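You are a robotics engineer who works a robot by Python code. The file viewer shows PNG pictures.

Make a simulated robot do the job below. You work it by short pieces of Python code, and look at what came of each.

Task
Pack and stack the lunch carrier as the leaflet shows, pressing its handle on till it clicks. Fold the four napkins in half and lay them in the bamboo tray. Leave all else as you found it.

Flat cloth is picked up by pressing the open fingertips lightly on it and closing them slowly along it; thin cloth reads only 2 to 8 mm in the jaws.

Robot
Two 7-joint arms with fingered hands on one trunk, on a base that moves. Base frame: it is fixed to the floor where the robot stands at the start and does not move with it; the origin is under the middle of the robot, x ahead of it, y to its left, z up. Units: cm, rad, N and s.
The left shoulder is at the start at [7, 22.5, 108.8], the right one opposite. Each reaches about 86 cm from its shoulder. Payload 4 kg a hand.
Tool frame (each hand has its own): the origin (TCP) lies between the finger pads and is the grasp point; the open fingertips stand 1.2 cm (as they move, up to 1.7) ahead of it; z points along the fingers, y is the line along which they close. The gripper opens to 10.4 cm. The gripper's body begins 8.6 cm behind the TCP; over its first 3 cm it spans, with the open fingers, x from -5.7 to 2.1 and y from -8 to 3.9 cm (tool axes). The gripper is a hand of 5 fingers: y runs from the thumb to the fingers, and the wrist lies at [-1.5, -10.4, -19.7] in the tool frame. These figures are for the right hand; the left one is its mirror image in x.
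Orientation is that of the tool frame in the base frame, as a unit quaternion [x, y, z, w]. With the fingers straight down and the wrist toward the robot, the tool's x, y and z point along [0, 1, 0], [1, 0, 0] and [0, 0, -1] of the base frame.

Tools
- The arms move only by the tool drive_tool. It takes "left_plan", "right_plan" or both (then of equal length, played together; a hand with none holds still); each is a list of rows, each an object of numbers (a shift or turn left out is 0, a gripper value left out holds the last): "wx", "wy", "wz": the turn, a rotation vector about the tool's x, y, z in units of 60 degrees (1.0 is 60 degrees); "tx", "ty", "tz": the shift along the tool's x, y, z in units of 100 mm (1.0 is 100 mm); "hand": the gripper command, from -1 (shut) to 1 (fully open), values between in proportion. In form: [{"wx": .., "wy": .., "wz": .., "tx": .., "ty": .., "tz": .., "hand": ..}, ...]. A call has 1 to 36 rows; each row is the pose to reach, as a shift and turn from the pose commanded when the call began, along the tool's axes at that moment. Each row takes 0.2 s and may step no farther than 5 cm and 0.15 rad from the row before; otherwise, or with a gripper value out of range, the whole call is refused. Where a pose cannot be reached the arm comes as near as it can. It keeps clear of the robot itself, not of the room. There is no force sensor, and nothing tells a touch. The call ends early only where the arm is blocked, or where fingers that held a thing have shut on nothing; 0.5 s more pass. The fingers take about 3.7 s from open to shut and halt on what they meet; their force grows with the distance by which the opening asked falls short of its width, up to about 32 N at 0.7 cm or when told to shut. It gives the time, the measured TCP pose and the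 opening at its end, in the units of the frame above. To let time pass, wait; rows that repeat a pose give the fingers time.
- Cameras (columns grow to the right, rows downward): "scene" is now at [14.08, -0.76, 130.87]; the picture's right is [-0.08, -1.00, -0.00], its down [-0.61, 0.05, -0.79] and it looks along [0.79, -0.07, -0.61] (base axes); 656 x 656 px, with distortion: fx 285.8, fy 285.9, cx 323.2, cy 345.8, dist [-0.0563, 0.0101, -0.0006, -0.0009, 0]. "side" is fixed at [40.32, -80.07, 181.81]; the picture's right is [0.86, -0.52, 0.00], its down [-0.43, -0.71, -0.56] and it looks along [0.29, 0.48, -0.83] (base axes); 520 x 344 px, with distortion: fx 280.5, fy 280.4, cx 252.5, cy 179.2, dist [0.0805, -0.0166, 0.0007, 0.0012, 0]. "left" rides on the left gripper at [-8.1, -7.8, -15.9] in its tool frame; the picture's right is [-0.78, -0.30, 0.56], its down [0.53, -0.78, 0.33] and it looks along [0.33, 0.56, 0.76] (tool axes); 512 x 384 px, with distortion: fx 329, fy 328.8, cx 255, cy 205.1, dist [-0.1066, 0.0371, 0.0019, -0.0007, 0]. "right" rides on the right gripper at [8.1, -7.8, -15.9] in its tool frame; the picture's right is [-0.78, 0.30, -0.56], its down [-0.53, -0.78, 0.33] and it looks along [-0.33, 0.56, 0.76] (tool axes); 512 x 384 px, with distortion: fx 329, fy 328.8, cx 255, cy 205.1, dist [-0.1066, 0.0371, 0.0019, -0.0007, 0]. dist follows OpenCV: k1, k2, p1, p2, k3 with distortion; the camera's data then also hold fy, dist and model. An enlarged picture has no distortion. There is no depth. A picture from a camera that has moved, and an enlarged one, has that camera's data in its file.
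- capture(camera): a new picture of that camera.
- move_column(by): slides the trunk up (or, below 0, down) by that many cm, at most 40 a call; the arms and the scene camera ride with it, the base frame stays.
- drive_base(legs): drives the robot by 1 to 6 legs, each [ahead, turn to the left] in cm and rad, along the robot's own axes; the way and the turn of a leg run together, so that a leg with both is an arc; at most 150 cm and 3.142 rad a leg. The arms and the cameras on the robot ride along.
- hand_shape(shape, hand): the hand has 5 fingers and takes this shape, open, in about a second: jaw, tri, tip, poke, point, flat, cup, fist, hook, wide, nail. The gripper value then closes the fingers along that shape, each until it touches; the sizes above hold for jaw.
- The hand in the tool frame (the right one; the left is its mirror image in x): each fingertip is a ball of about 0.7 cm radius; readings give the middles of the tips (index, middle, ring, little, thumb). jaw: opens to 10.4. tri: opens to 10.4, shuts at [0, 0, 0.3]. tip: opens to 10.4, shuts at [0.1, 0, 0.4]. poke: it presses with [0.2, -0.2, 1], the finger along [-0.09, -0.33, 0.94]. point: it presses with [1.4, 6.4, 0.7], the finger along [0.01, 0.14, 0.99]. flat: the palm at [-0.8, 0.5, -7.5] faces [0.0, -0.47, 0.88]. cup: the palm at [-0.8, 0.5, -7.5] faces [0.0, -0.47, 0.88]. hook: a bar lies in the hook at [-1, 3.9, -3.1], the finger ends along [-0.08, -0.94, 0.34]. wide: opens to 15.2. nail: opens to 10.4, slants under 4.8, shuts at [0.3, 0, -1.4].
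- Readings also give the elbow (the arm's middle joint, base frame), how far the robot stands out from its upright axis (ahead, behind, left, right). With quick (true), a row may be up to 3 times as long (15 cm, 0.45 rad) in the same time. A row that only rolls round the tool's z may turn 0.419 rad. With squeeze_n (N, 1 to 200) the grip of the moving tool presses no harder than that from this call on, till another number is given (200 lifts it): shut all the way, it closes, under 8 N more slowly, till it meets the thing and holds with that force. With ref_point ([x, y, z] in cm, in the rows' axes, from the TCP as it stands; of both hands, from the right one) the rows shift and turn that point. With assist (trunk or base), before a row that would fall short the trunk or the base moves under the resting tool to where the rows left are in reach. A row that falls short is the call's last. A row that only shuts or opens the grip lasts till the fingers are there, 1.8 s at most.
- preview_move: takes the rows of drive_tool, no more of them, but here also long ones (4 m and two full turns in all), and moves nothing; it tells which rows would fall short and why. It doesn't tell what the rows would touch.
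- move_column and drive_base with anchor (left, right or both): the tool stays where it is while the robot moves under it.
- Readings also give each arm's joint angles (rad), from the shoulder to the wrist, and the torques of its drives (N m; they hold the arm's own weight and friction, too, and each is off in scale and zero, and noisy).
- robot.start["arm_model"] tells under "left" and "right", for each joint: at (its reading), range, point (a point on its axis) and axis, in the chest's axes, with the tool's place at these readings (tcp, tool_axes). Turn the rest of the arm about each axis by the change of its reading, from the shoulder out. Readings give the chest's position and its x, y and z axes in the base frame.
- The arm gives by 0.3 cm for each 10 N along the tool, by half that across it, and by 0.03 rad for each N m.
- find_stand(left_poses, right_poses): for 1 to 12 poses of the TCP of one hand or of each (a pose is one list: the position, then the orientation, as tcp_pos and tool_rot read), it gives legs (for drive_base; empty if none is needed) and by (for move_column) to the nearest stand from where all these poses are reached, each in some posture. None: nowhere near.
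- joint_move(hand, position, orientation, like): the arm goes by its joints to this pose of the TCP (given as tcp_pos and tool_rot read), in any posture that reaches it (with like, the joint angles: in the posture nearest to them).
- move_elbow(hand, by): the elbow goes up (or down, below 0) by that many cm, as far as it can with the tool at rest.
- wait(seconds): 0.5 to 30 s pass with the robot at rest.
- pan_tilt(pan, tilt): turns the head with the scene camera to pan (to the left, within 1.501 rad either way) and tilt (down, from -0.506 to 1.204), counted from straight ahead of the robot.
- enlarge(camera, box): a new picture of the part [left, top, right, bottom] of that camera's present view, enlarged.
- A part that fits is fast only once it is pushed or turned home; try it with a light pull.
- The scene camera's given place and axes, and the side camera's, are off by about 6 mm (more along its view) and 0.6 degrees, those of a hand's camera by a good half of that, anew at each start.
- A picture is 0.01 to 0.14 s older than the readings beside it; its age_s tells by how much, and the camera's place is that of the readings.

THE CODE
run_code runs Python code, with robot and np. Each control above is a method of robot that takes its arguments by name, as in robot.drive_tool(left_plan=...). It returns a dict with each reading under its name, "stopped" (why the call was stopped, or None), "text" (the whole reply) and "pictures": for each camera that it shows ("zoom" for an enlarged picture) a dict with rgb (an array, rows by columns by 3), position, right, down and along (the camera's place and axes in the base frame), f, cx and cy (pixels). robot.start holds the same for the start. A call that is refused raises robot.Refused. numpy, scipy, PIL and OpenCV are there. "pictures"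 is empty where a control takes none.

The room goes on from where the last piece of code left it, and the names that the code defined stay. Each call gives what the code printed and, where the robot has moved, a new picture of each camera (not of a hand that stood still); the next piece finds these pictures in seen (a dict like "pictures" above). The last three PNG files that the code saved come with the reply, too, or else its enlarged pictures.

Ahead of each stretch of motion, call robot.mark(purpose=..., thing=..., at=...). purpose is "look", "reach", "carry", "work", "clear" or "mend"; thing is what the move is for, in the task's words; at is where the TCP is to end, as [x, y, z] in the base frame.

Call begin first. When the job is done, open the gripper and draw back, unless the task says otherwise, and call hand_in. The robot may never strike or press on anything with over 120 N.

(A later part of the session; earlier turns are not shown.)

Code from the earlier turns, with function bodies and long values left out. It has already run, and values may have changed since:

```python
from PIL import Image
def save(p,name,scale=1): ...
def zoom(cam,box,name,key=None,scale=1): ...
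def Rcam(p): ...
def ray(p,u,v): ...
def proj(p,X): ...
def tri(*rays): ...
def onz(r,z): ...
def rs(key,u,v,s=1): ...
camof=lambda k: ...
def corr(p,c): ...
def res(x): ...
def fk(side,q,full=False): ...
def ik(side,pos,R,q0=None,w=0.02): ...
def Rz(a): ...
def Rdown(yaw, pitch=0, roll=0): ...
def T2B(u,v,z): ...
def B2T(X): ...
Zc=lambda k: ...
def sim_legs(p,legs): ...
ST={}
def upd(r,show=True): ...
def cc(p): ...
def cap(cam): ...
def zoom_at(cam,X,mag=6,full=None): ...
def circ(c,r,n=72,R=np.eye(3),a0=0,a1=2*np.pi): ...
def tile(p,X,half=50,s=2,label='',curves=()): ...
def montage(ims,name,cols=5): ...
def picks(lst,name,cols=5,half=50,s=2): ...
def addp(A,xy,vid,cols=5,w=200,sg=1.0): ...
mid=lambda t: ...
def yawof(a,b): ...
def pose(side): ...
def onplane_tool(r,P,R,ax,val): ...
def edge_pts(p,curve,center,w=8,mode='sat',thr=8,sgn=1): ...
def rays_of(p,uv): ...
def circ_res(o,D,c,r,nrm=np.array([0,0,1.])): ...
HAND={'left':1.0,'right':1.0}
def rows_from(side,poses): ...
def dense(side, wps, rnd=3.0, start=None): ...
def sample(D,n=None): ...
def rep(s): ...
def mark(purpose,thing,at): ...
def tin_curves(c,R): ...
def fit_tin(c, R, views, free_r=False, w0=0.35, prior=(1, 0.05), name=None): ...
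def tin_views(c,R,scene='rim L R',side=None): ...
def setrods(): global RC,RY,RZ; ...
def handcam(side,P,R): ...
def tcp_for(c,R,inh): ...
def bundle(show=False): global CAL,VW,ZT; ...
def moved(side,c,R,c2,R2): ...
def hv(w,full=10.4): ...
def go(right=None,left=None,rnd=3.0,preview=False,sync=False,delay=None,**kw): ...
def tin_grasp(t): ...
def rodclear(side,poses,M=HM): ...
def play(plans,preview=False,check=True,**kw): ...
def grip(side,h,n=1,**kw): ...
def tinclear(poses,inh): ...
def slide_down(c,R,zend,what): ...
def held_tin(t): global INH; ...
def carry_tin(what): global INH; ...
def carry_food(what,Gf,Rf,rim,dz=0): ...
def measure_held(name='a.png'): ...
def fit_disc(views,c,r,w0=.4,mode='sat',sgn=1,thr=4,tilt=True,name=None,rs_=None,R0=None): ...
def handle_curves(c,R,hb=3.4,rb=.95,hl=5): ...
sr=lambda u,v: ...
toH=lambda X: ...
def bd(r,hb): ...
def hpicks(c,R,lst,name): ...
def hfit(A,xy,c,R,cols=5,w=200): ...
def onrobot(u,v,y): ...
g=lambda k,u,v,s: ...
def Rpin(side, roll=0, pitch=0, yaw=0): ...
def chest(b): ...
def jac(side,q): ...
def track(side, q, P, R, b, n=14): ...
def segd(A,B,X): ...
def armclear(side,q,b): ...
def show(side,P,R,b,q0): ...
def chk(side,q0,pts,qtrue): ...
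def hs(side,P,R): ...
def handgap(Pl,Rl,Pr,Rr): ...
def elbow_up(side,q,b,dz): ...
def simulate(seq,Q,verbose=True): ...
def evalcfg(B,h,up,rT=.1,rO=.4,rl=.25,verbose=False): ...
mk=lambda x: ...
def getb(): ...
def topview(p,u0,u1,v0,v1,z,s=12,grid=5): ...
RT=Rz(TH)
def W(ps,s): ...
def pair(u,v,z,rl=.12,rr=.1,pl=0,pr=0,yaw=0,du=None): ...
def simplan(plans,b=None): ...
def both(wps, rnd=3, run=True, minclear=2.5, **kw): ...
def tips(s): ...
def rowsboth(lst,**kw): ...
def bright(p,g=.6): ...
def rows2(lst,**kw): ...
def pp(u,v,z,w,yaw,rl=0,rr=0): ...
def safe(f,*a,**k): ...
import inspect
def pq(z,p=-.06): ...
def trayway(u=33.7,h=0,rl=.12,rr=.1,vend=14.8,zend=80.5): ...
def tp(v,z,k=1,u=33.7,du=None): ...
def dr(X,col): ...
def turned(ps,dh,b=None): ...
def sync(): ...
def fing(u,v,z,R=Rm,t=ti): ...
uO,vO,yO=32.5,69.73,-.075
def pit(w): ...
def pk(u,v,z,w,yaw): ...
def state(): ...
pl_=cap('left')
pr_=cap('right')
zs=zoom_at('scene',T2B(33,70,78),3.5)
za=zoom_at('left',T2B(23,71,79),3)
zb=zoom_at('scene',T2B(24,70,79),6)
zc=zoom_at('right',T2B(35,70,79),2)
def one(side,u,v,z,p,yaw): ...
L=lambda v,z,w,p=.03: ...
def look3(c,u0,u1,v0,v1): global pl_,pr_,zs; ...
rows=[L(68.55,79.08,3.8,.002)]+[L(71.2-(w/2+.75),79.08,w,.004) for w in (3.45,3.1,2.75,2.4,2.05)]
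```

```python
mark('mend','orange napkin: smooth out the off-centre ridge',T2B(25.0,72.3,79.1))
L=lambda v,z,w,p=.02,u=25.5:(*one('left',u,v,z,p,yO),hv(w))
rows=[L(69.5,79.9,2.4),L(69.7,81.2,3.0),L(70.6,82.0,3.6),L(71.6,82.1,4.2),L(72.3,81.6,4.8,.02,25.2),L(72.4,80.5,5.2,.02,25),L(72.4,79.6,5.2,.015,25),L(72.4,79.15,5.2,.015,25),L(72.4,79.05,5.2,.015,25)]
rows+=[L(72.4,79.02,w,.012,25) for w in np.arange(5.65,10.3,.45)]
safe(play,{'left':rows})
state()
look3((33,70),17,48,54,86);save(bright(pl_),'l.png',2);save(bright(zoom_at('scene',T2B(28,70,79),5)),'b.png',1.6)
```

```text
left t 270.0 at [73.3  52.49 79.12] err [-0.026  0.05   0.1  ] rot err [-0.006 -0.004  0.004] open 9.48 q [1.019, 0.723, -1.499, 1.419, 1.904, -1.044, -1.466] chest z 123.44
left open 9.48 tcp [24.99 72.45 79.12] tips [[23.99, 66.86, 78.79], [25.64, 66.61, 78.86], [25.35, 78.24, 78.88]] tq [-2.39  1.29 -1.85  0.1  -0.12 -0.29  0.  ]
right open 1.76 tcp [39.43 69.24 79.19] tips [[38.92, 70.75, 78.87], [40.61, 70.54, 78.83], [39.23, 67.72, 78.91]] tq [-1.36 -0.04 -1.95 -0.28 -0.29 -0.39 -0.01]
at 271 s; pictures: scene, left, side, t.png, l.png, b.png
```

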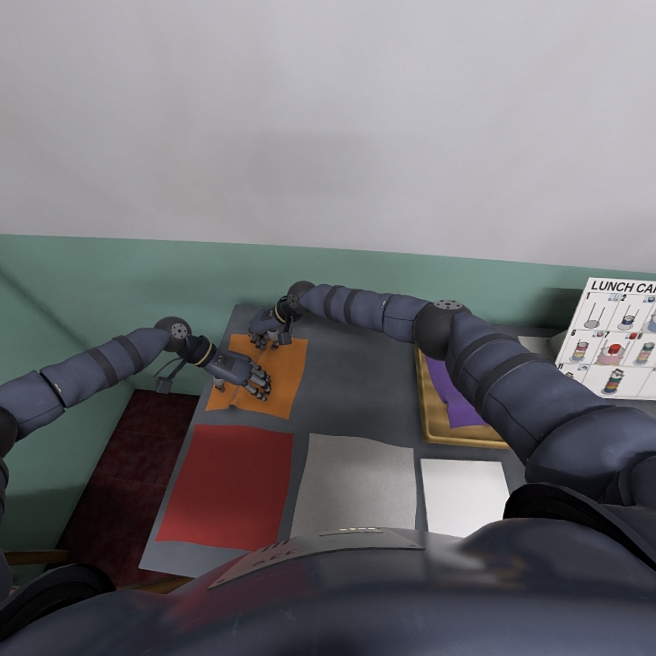

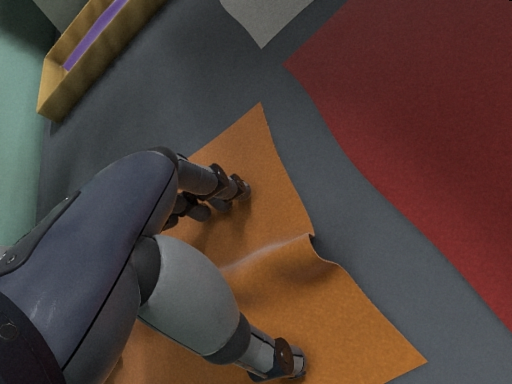

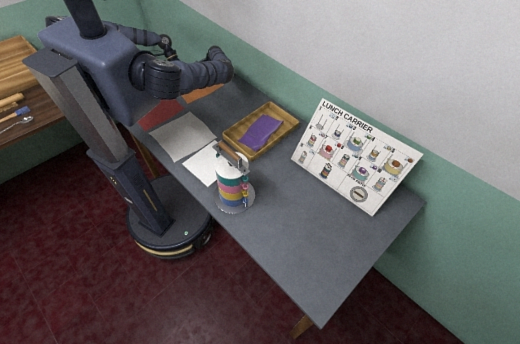

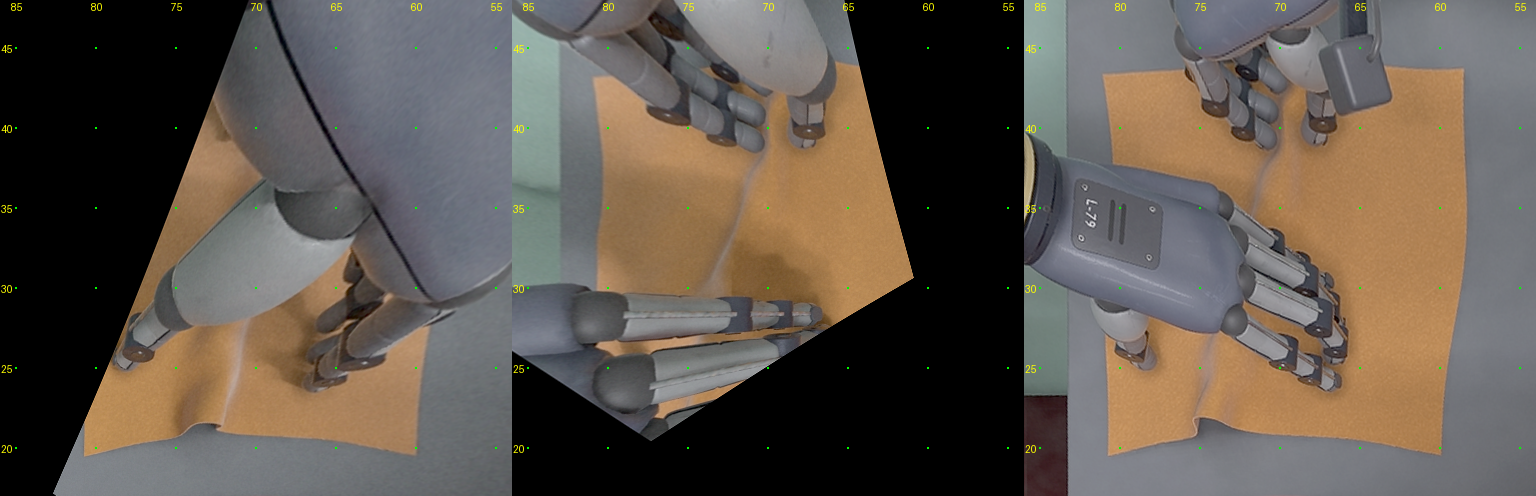

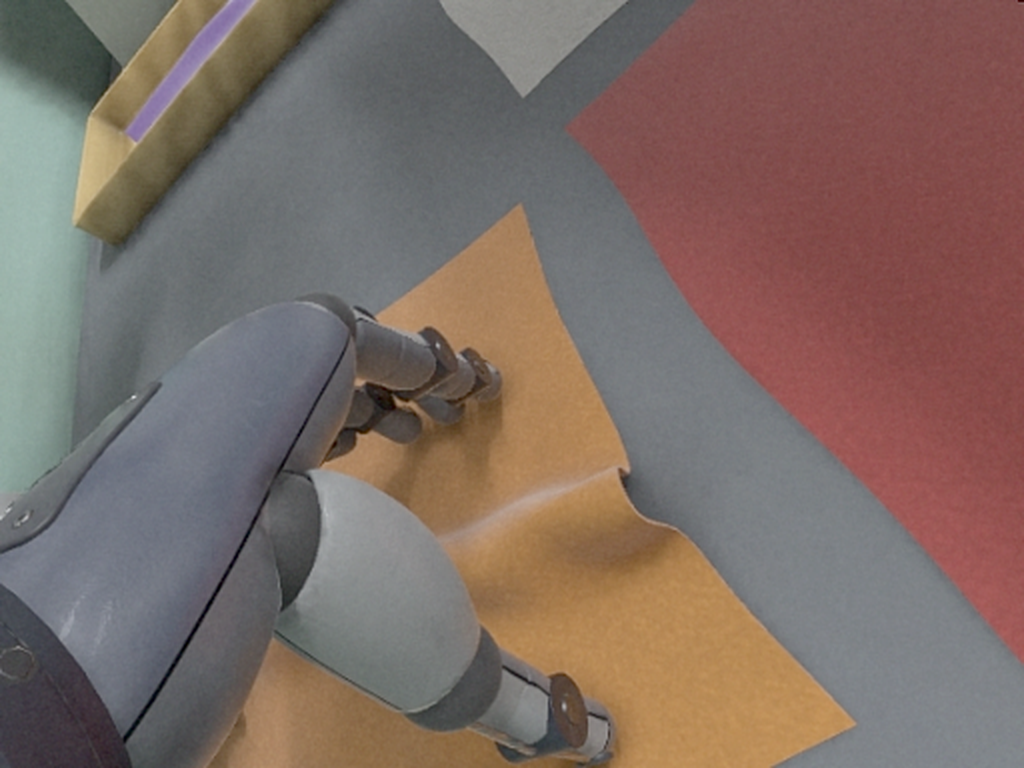

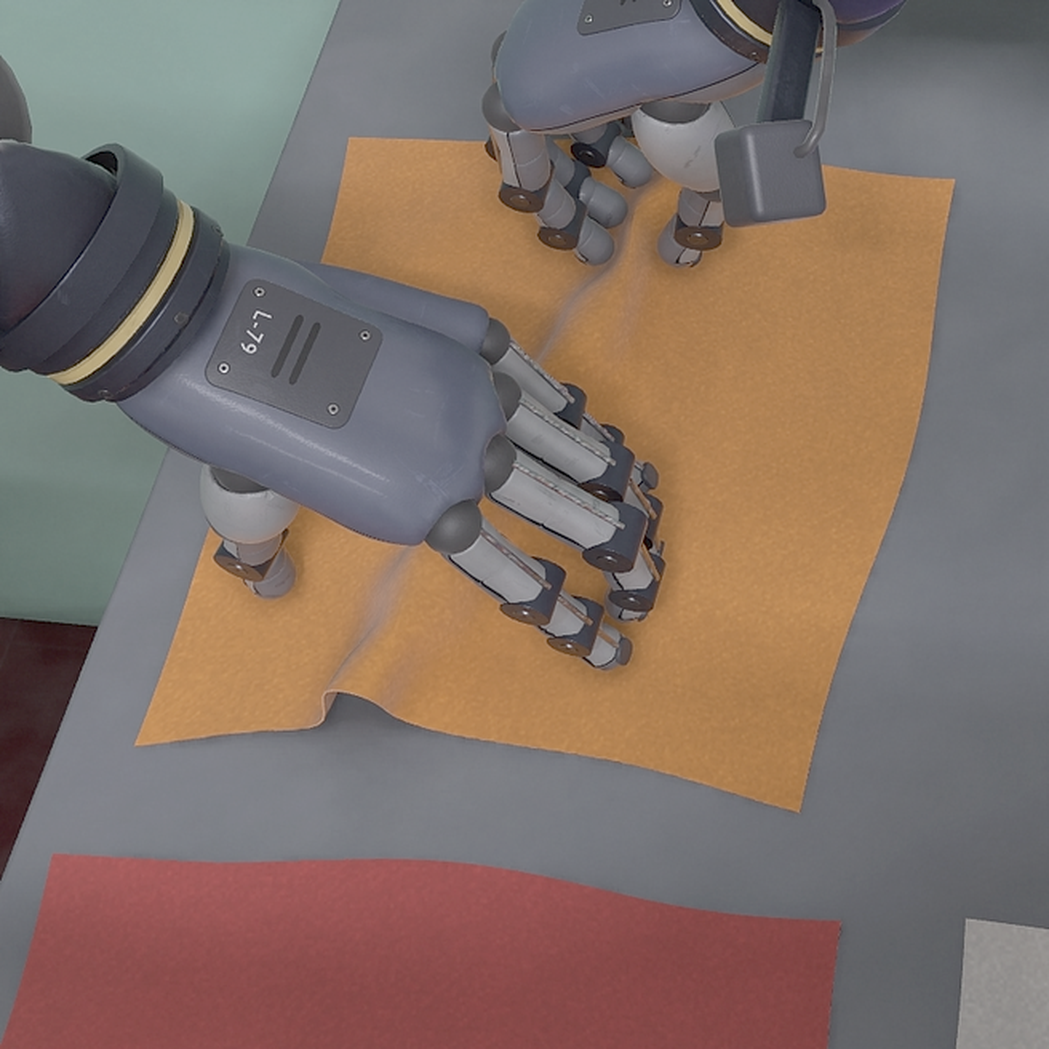

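```python
tl=tips('left');tr_=tips('right')
ims=[]
for cam,X in (('left',tl[4]),('left',tl[0]),('scene',tl[4]),('scene',tl[0]),('right',tr_[4]),('right',tr_[0])):
    z=zoom_at(cam,T2B(*X),6)
    im=Image.fromarray(bright(z)['rgb'])
    if cam=='scene':
        u,v=proj(cc(z),T2B(*X))[0];im=im.crop((int(u-100),int(v-75),int(u+100),int(v+75))).resize((512,384),Image.LANCZOS)
    ims.append(im)
montage(ims,'m.png',2)
```

```text
at 274 s; pictures: m.png
```

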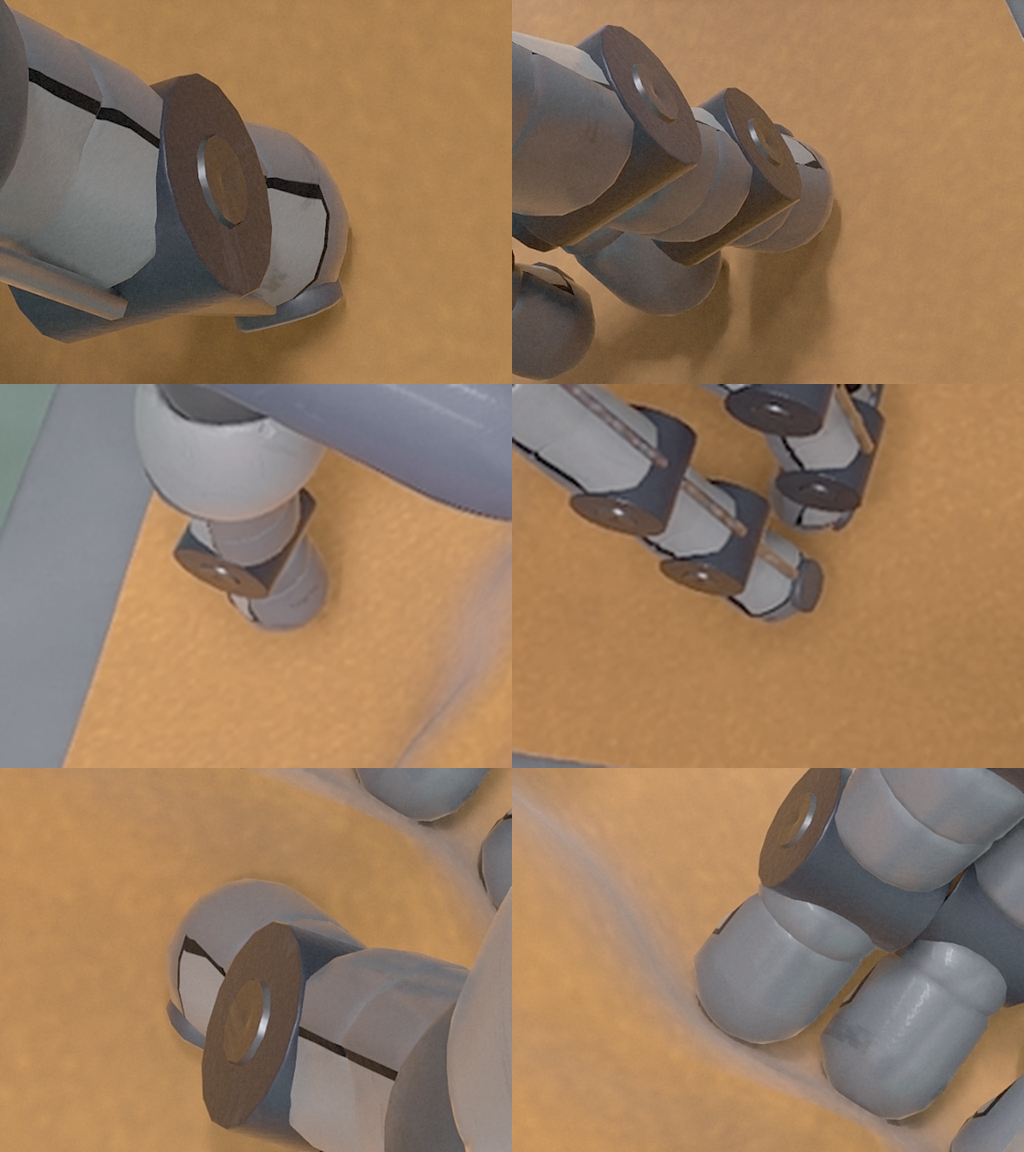

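```python
print(ST['left_fingertips'],HAND)
def Lt(u,v,z,p,i=4,h=None,yaw=yO):
    R=Rpin('left',0,p,yaw);t=np.array(ST['left_fingertips'][i]);return (T2B(*(np.array([u,v,z])-R@t)),RT@R,h)
rows=[Lt(25.35,78.25,78.7,.05)]+[Lt(25.35+.1*d,78.25+d,78.68,.06) for d in (.3,.7,1.1,1.5,1.8)]
safe(play,{'left':rows})
state()
look3((33,70),17,48,54,86);save(bright(pl_),'l.png',2)
```

```text
[[-0.6, 5.64, 0.43], [1.07, 5.78, 0.37], [2.8, 5.81, -0.04], [4.37, 5.47, -1.84], [-0.05, -5.8, 0.13]] {'left': np.float64(0.9519230769230773), 'right': -0.4326923076923077}
left t 275.4 at [73.01 54.19 79.33] err [-0.055 -0.118  0.172] rot err [ 0.004  0.    -0.004] open 9.21 q [1.002, 0.738, -1.459, 1.363, 1.963, -1.098, -1.562] chest z 123.44
left open 9.21 tcp [25.07 74.18 79.33] tips [[24.02, 68.59, 79.22], [25.68, 68.32, 79.29], [25.47, 79.57, 78.9]] tq [-2.33  2.86 -1.61 -0.26 -0.63 -0.15  0.12]
right open 1.76 tcp [39.43 69.21 79.19] tips [[38.92, 70.72, 78.87], [40.6, 70.51, 78.83], [39.22, 67.69, 78.91]] tq [-1.56 -0.28 -1.76 -0.57 -0.23 -0.35 -0.05]
at 276 s; pictures: scene, left, side, t.png, l.png
```

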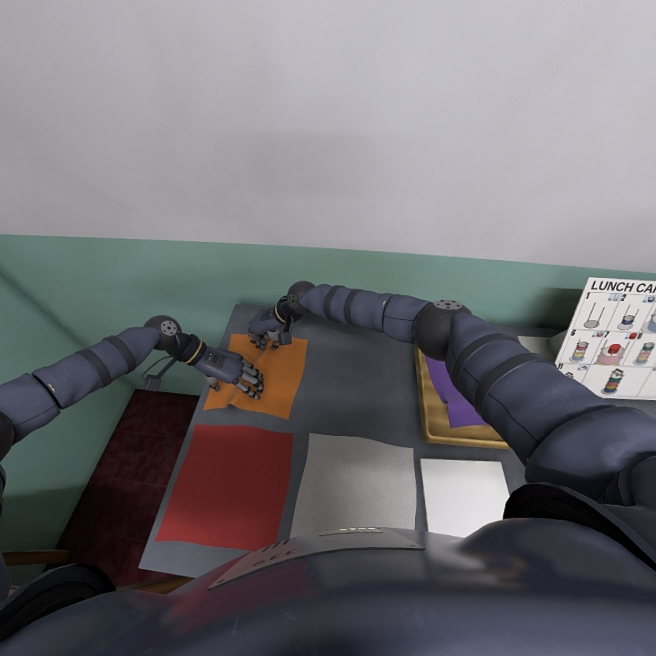

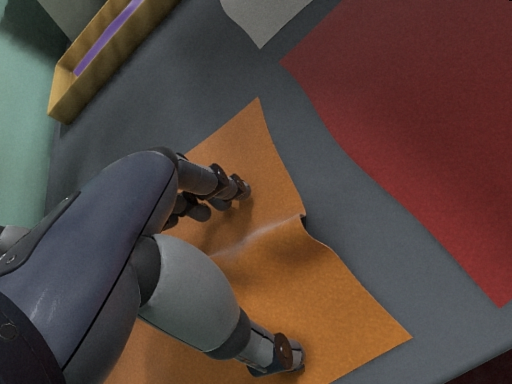

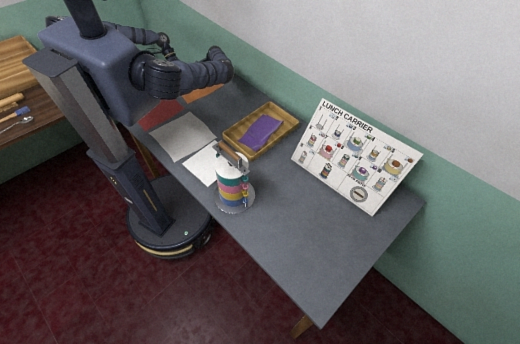

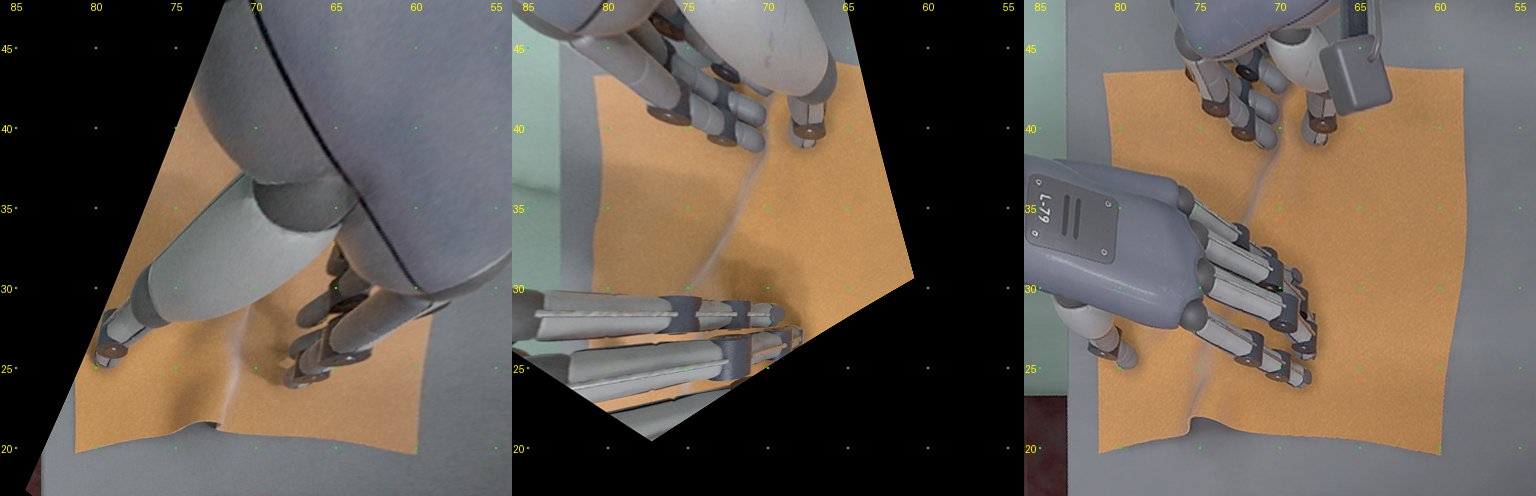

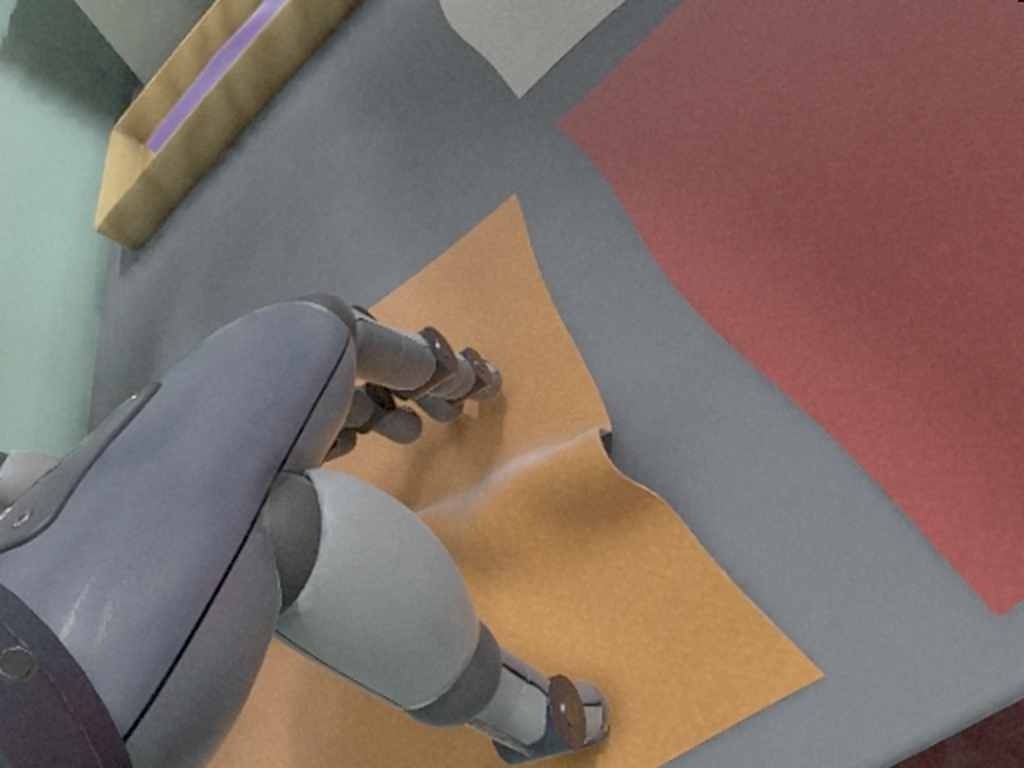

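```python
mark('work','orange napkin: pinch its middle line',T2B(25.3,71,79.1))
def tz(w): return np.interp(w,[0,4,6,10.4],[.28,.28,.26,.15])
def Lw(vt,zt,zf,w,u=25.3):
    p=(zf-zt+.43-tz(w))/(w+1.5);Z=zf+.43-p*(w/2+.72)
    return (*one('left',u,vt-(w/2+.77),Z,p,yO),hv(w))
rows=[Lw(79.8,79.6,79.9,9.6),Lw(78.8,80.8,80.8,9.1),Lw(76.8,81.3,81.2,8.7),Lw(75,81.1,81,8.5),Lw(74.3,80.4,80.3,8.5),Lw(74.25,79.6,79.5,8.5),Lw(74.25,79,79,8.5),Lw(74.25,78.72,78.7,8.5)]
rows+=[Lw(74.25,78.72,78.7,w) for w in np.arange(8.1,4.8,-.4)]
safe(play,{'left':rows})
state()
look3((33,70),17,48,54,86);save(bright(pl_),'l.png',2);save(bright(zoom_at('scene',T2B(28,70,79),5)),'b.png',1.6)
```

```text
left t 279.6 at [73.89 51.05 79.29] err [-0.024 -0.116  0.229] rot err [ 0.004 -0.002  0.   ] open 4.91 q [1.016, 0.696, -1.494, 1.426, 1.881, -1.035, -1.435] chest z 123.5
left open 4.91 tcp [25.25 70.92 79.29] tips [[24.45, 67.76, 78.96], [26.1, 67.62, 78.93], [25.52, 74.14, 78.9]] tq [-3.11  3.44 -2.73 -1.15 -1.43 -0.1  -0.06]
right open 1.76 tcp [39.42 69.19 79.19] tips [[38.91, 70.7, 78.87], [40.6, 70.49, 78.83], [39.22, 67.67, 78.91]] tq [-1.26 -0.02 -1.8  -0.45 -0.2  -0.43 -0.04]
at 280 s; pictures: scene, left, side, t.png, l.png, b.png
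```

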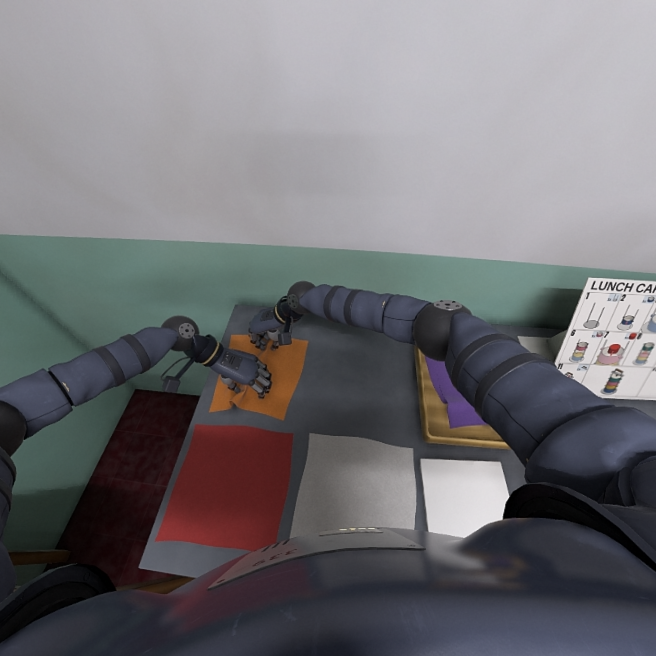

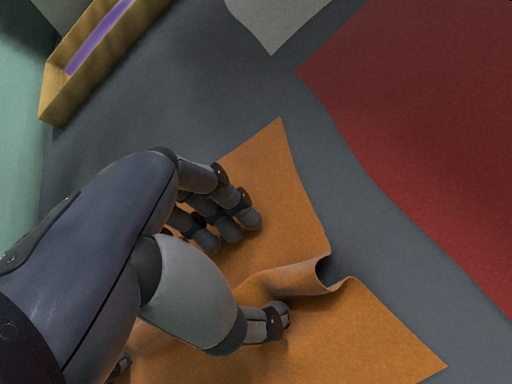

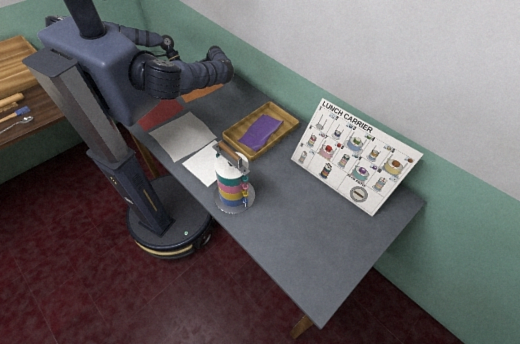

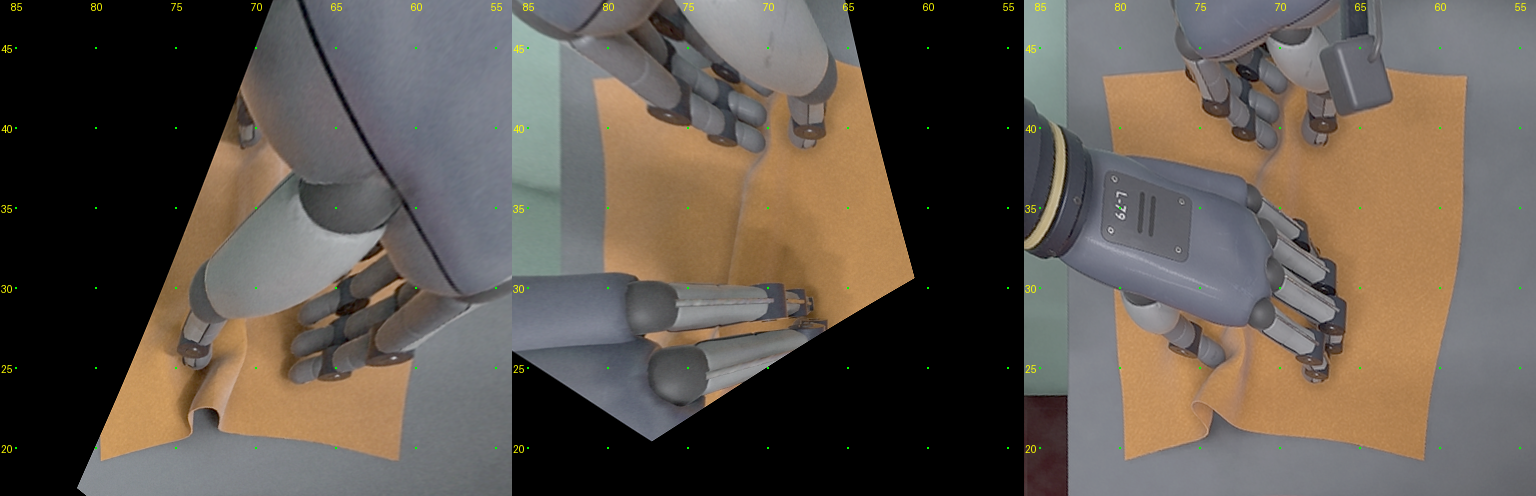

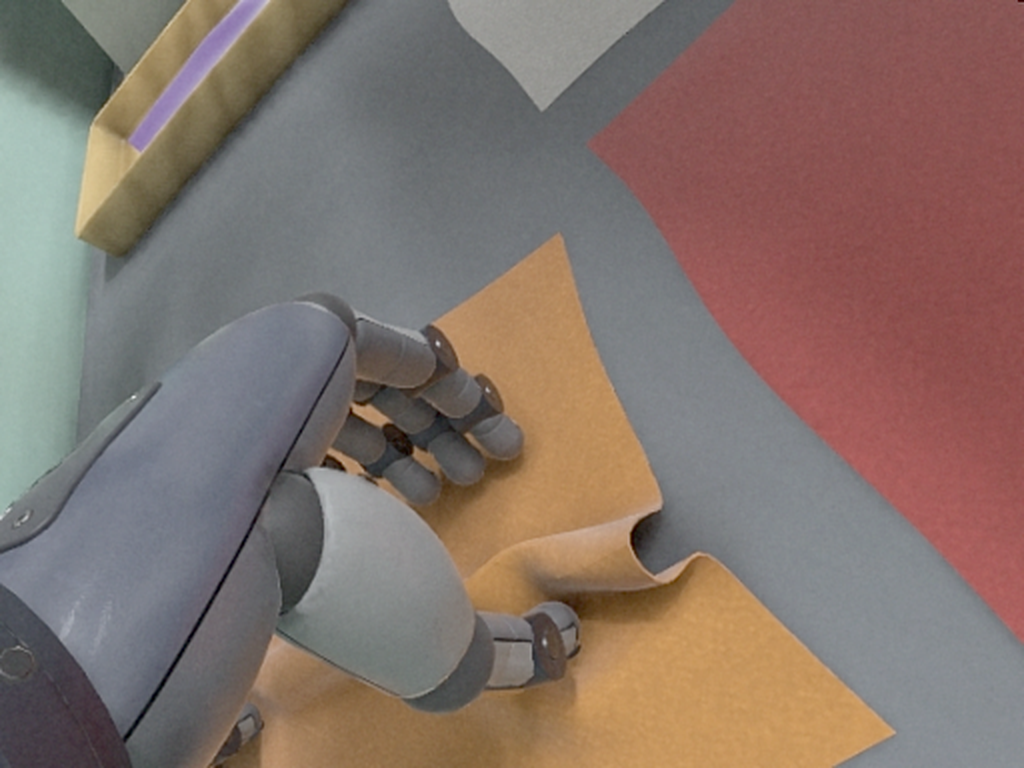

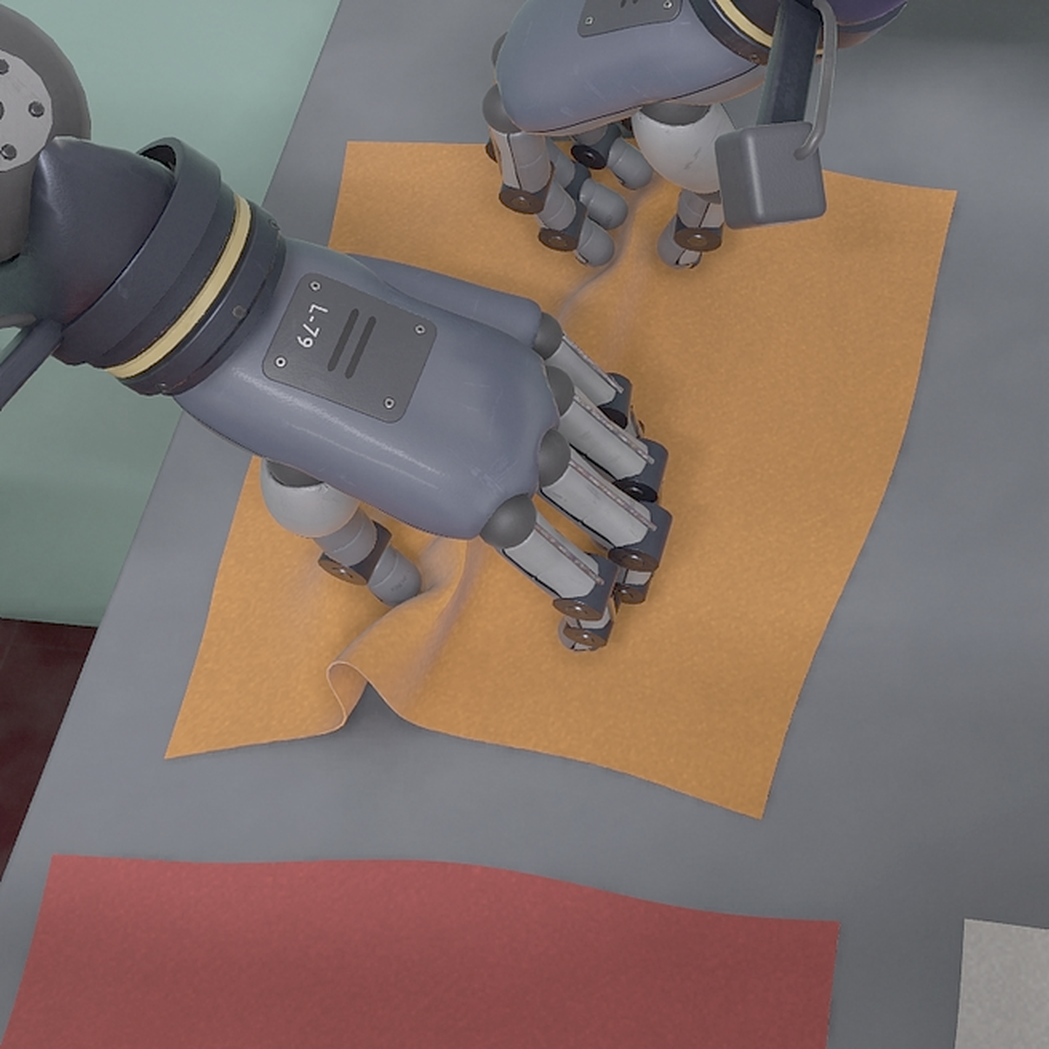

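```python
def Lf(vf,zt,zf,w,u=25.25):
    p=(zf-zt+.43-tz(w))/(w+1.5);Z=zf+.43-p*(w/2+.72)
    return (*one('left',u,vf+(w/2+.72),Z,p,yO),hv(w))
rows=[Lf(67.75,78.72,78.75,w) for w in np.arange(4.55,2.3,-.36)]
safe(play,{'left':rows})
state()
look3((33,70),17,48,54,86);save(bright(pl_),'l.png',2);save(bright(zoom_at('scene',T2B(28,70,79),5)),'b.png',1.6)
```

```text
left t 281.6 at [74.1  49.85 79.1 ] err [-0.059  0.028  0.009] rot err [ 0.    -0.001  0.   ] open 2.02 q [1.0, 0.681, -1.484, 1.422, 1.894, -1.03, -1.436] chest z 123.5
left open 2.02 tcp [25.2 69.7 79.1] tips [[24.55, 68.34, 78.88], [26.24, 67.75, 78.91], [25.07, 70.17, 79.01]] tq [-0.28  0.52 -0.38  1.16  0.12 -0.02  0.  ]
right open 1.76 tcp [39.43 69.24 79.19] tips [[38.92, 70.75, 78.87], [40.61, 70.54, 78.83], [39.23, 67.72, 78.91]] tq [-1.54 -0.19 -1.91 -0.48 -0.31 -0.38 -0.04]
at 282 s; pictures: scene, left, side, t.png, l.png, b.png
```

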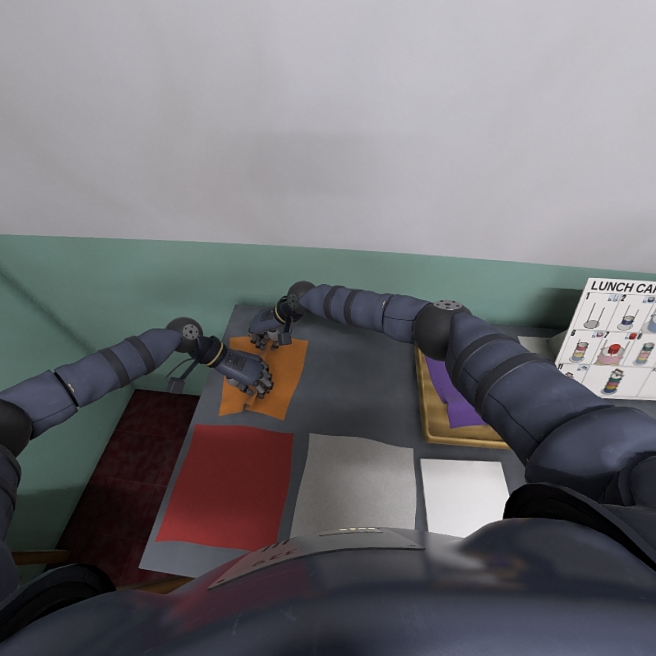

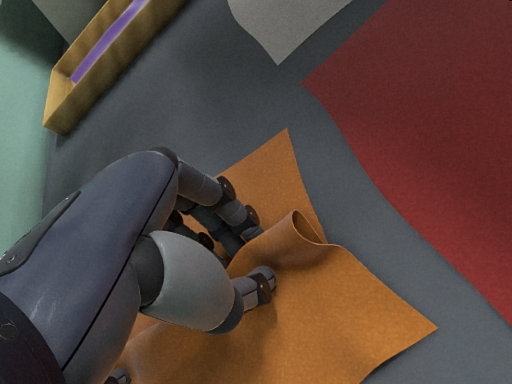

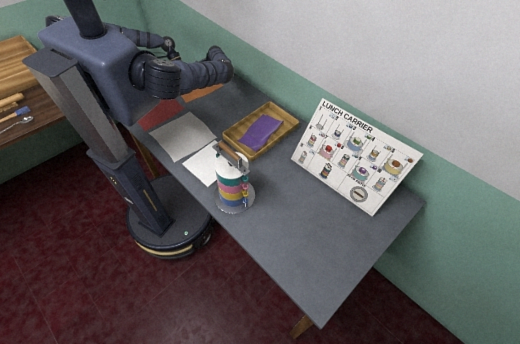

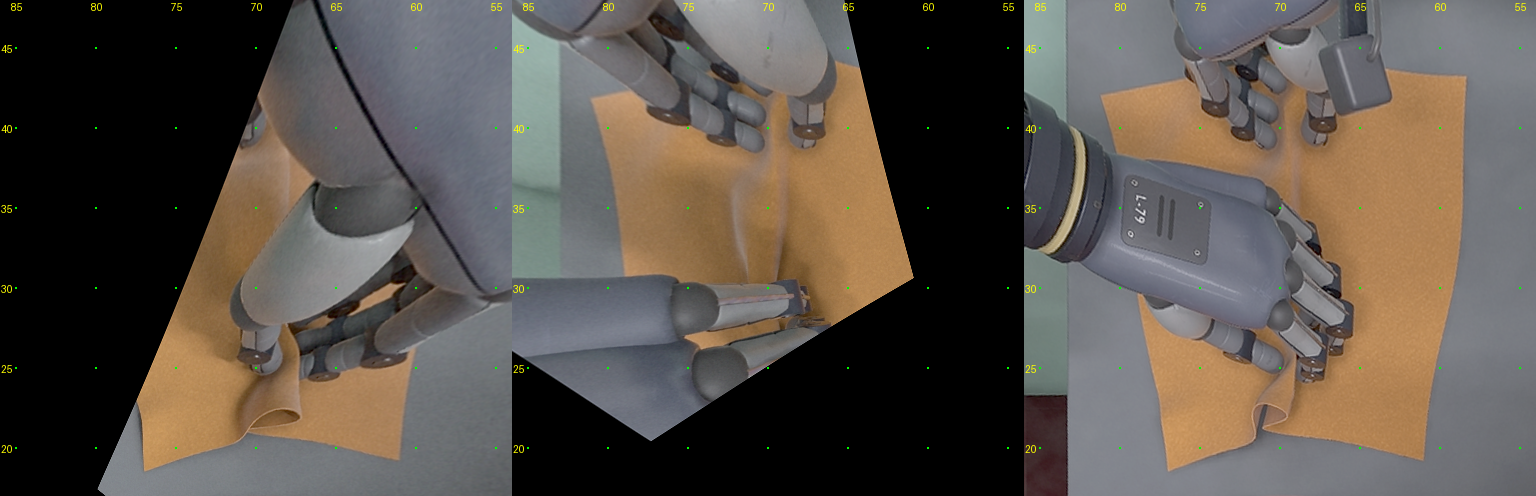

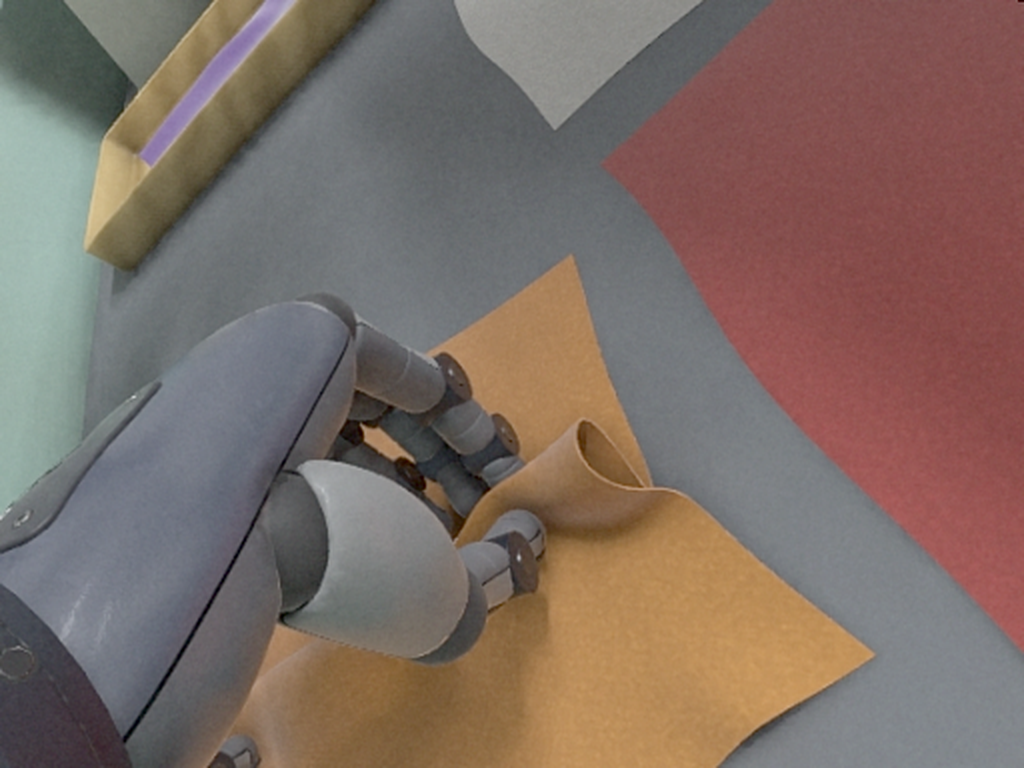

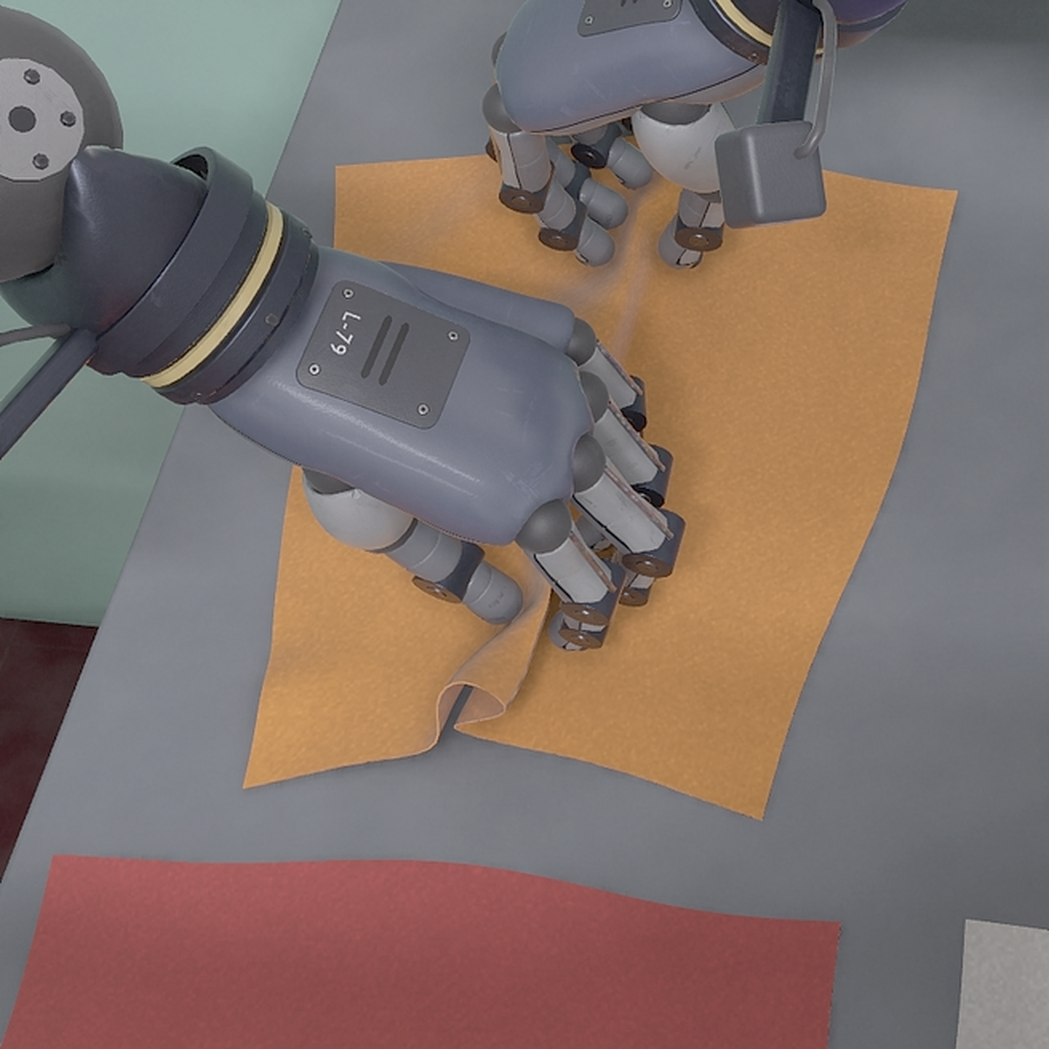

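```python
mark('work','orange napkin: lift by its middle line so that it folds',T2B(25.3,69.3,89))
def two(vl,vr,z,ul=25.25,ur=39.5,pl=.03,pr=.03,yaw=yO): return {'left':(np.array([ul,vl,z]),Rpin('left',0,pl,yaw)),'right':(np.array([ur,vr,z]),Rpin('right',0,pr,yaw))}
seq=[(two(69.55,69.2,79.08),(hv(1.6),hv(1.5))),(two(69.4,69.2,79.07),(hv(1.1),hv(1.1))),(two(69.25,69.2,79.07),(hv(.6),hv(.6))),(two(69.15,69.2,79.08),-1),(two(69.1,69.2,79.1),-1),(two(69.1,69.2,79.12),-1),(two(69.1,69.2,79.15),-1),(two(69.1,69.2,79.2),-1),(two(69.1,69.2,79.3),-1),(two(69.1,69.2,79.5),-1),(two(69.1,69.2,79.9),-1),(two(69.1,69.2,80.5),-1),(two(69.1,69.2,81.3),-1),(two(69.1,69.2,82),-1)]
safe(rows2,seq)
state()
look3((33,70),17,48,54,86);save(bright(pl_),'l.png',2);save(bright(pr_),'r.png',2)
```

```text
left t 285.3 at [74.22 49.29 81.98] err [-0.061  0.019 -0.02 ] rot err [-0.     0.002  0.   ] open 0.76 q [1.061, 0.703, -1.503, 1.504, 1.881, -1.037, -1.347] chest z 123.53
right t 285.3 at [88.11 52.42 82.  ] err [-0.065 -0.016  0.   ] rot err [0.002 0.002 0.   ] open 0.51 q [1.178, 0.122, -1.611, 0.955, 1.656, -0.665, -0.569] chest z 123.53
left open 0.76 tcp [25.19 69.13 81.98] tips [[24.51, 68.03, 81.74], [26.21, 68.0, 81.72], [25.1, 69.18, 81.94]] tq [-0.47  0.67 -0.36  1.25  0.08  0.14  0.07]
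right open 0.51 tcp [39.43 69.2  82.  ] tips [[38.85, 70.02, 81.73], [40.58, 69.95, 81.69], [39.27, 68.64, 81.88]] tq [ 0.47 -0.22 -0.51 -0.01 -0.11 -0.17  0.01]
at 285 s; pictures: scene, right, left, side, t.png, l.png, r.png
```

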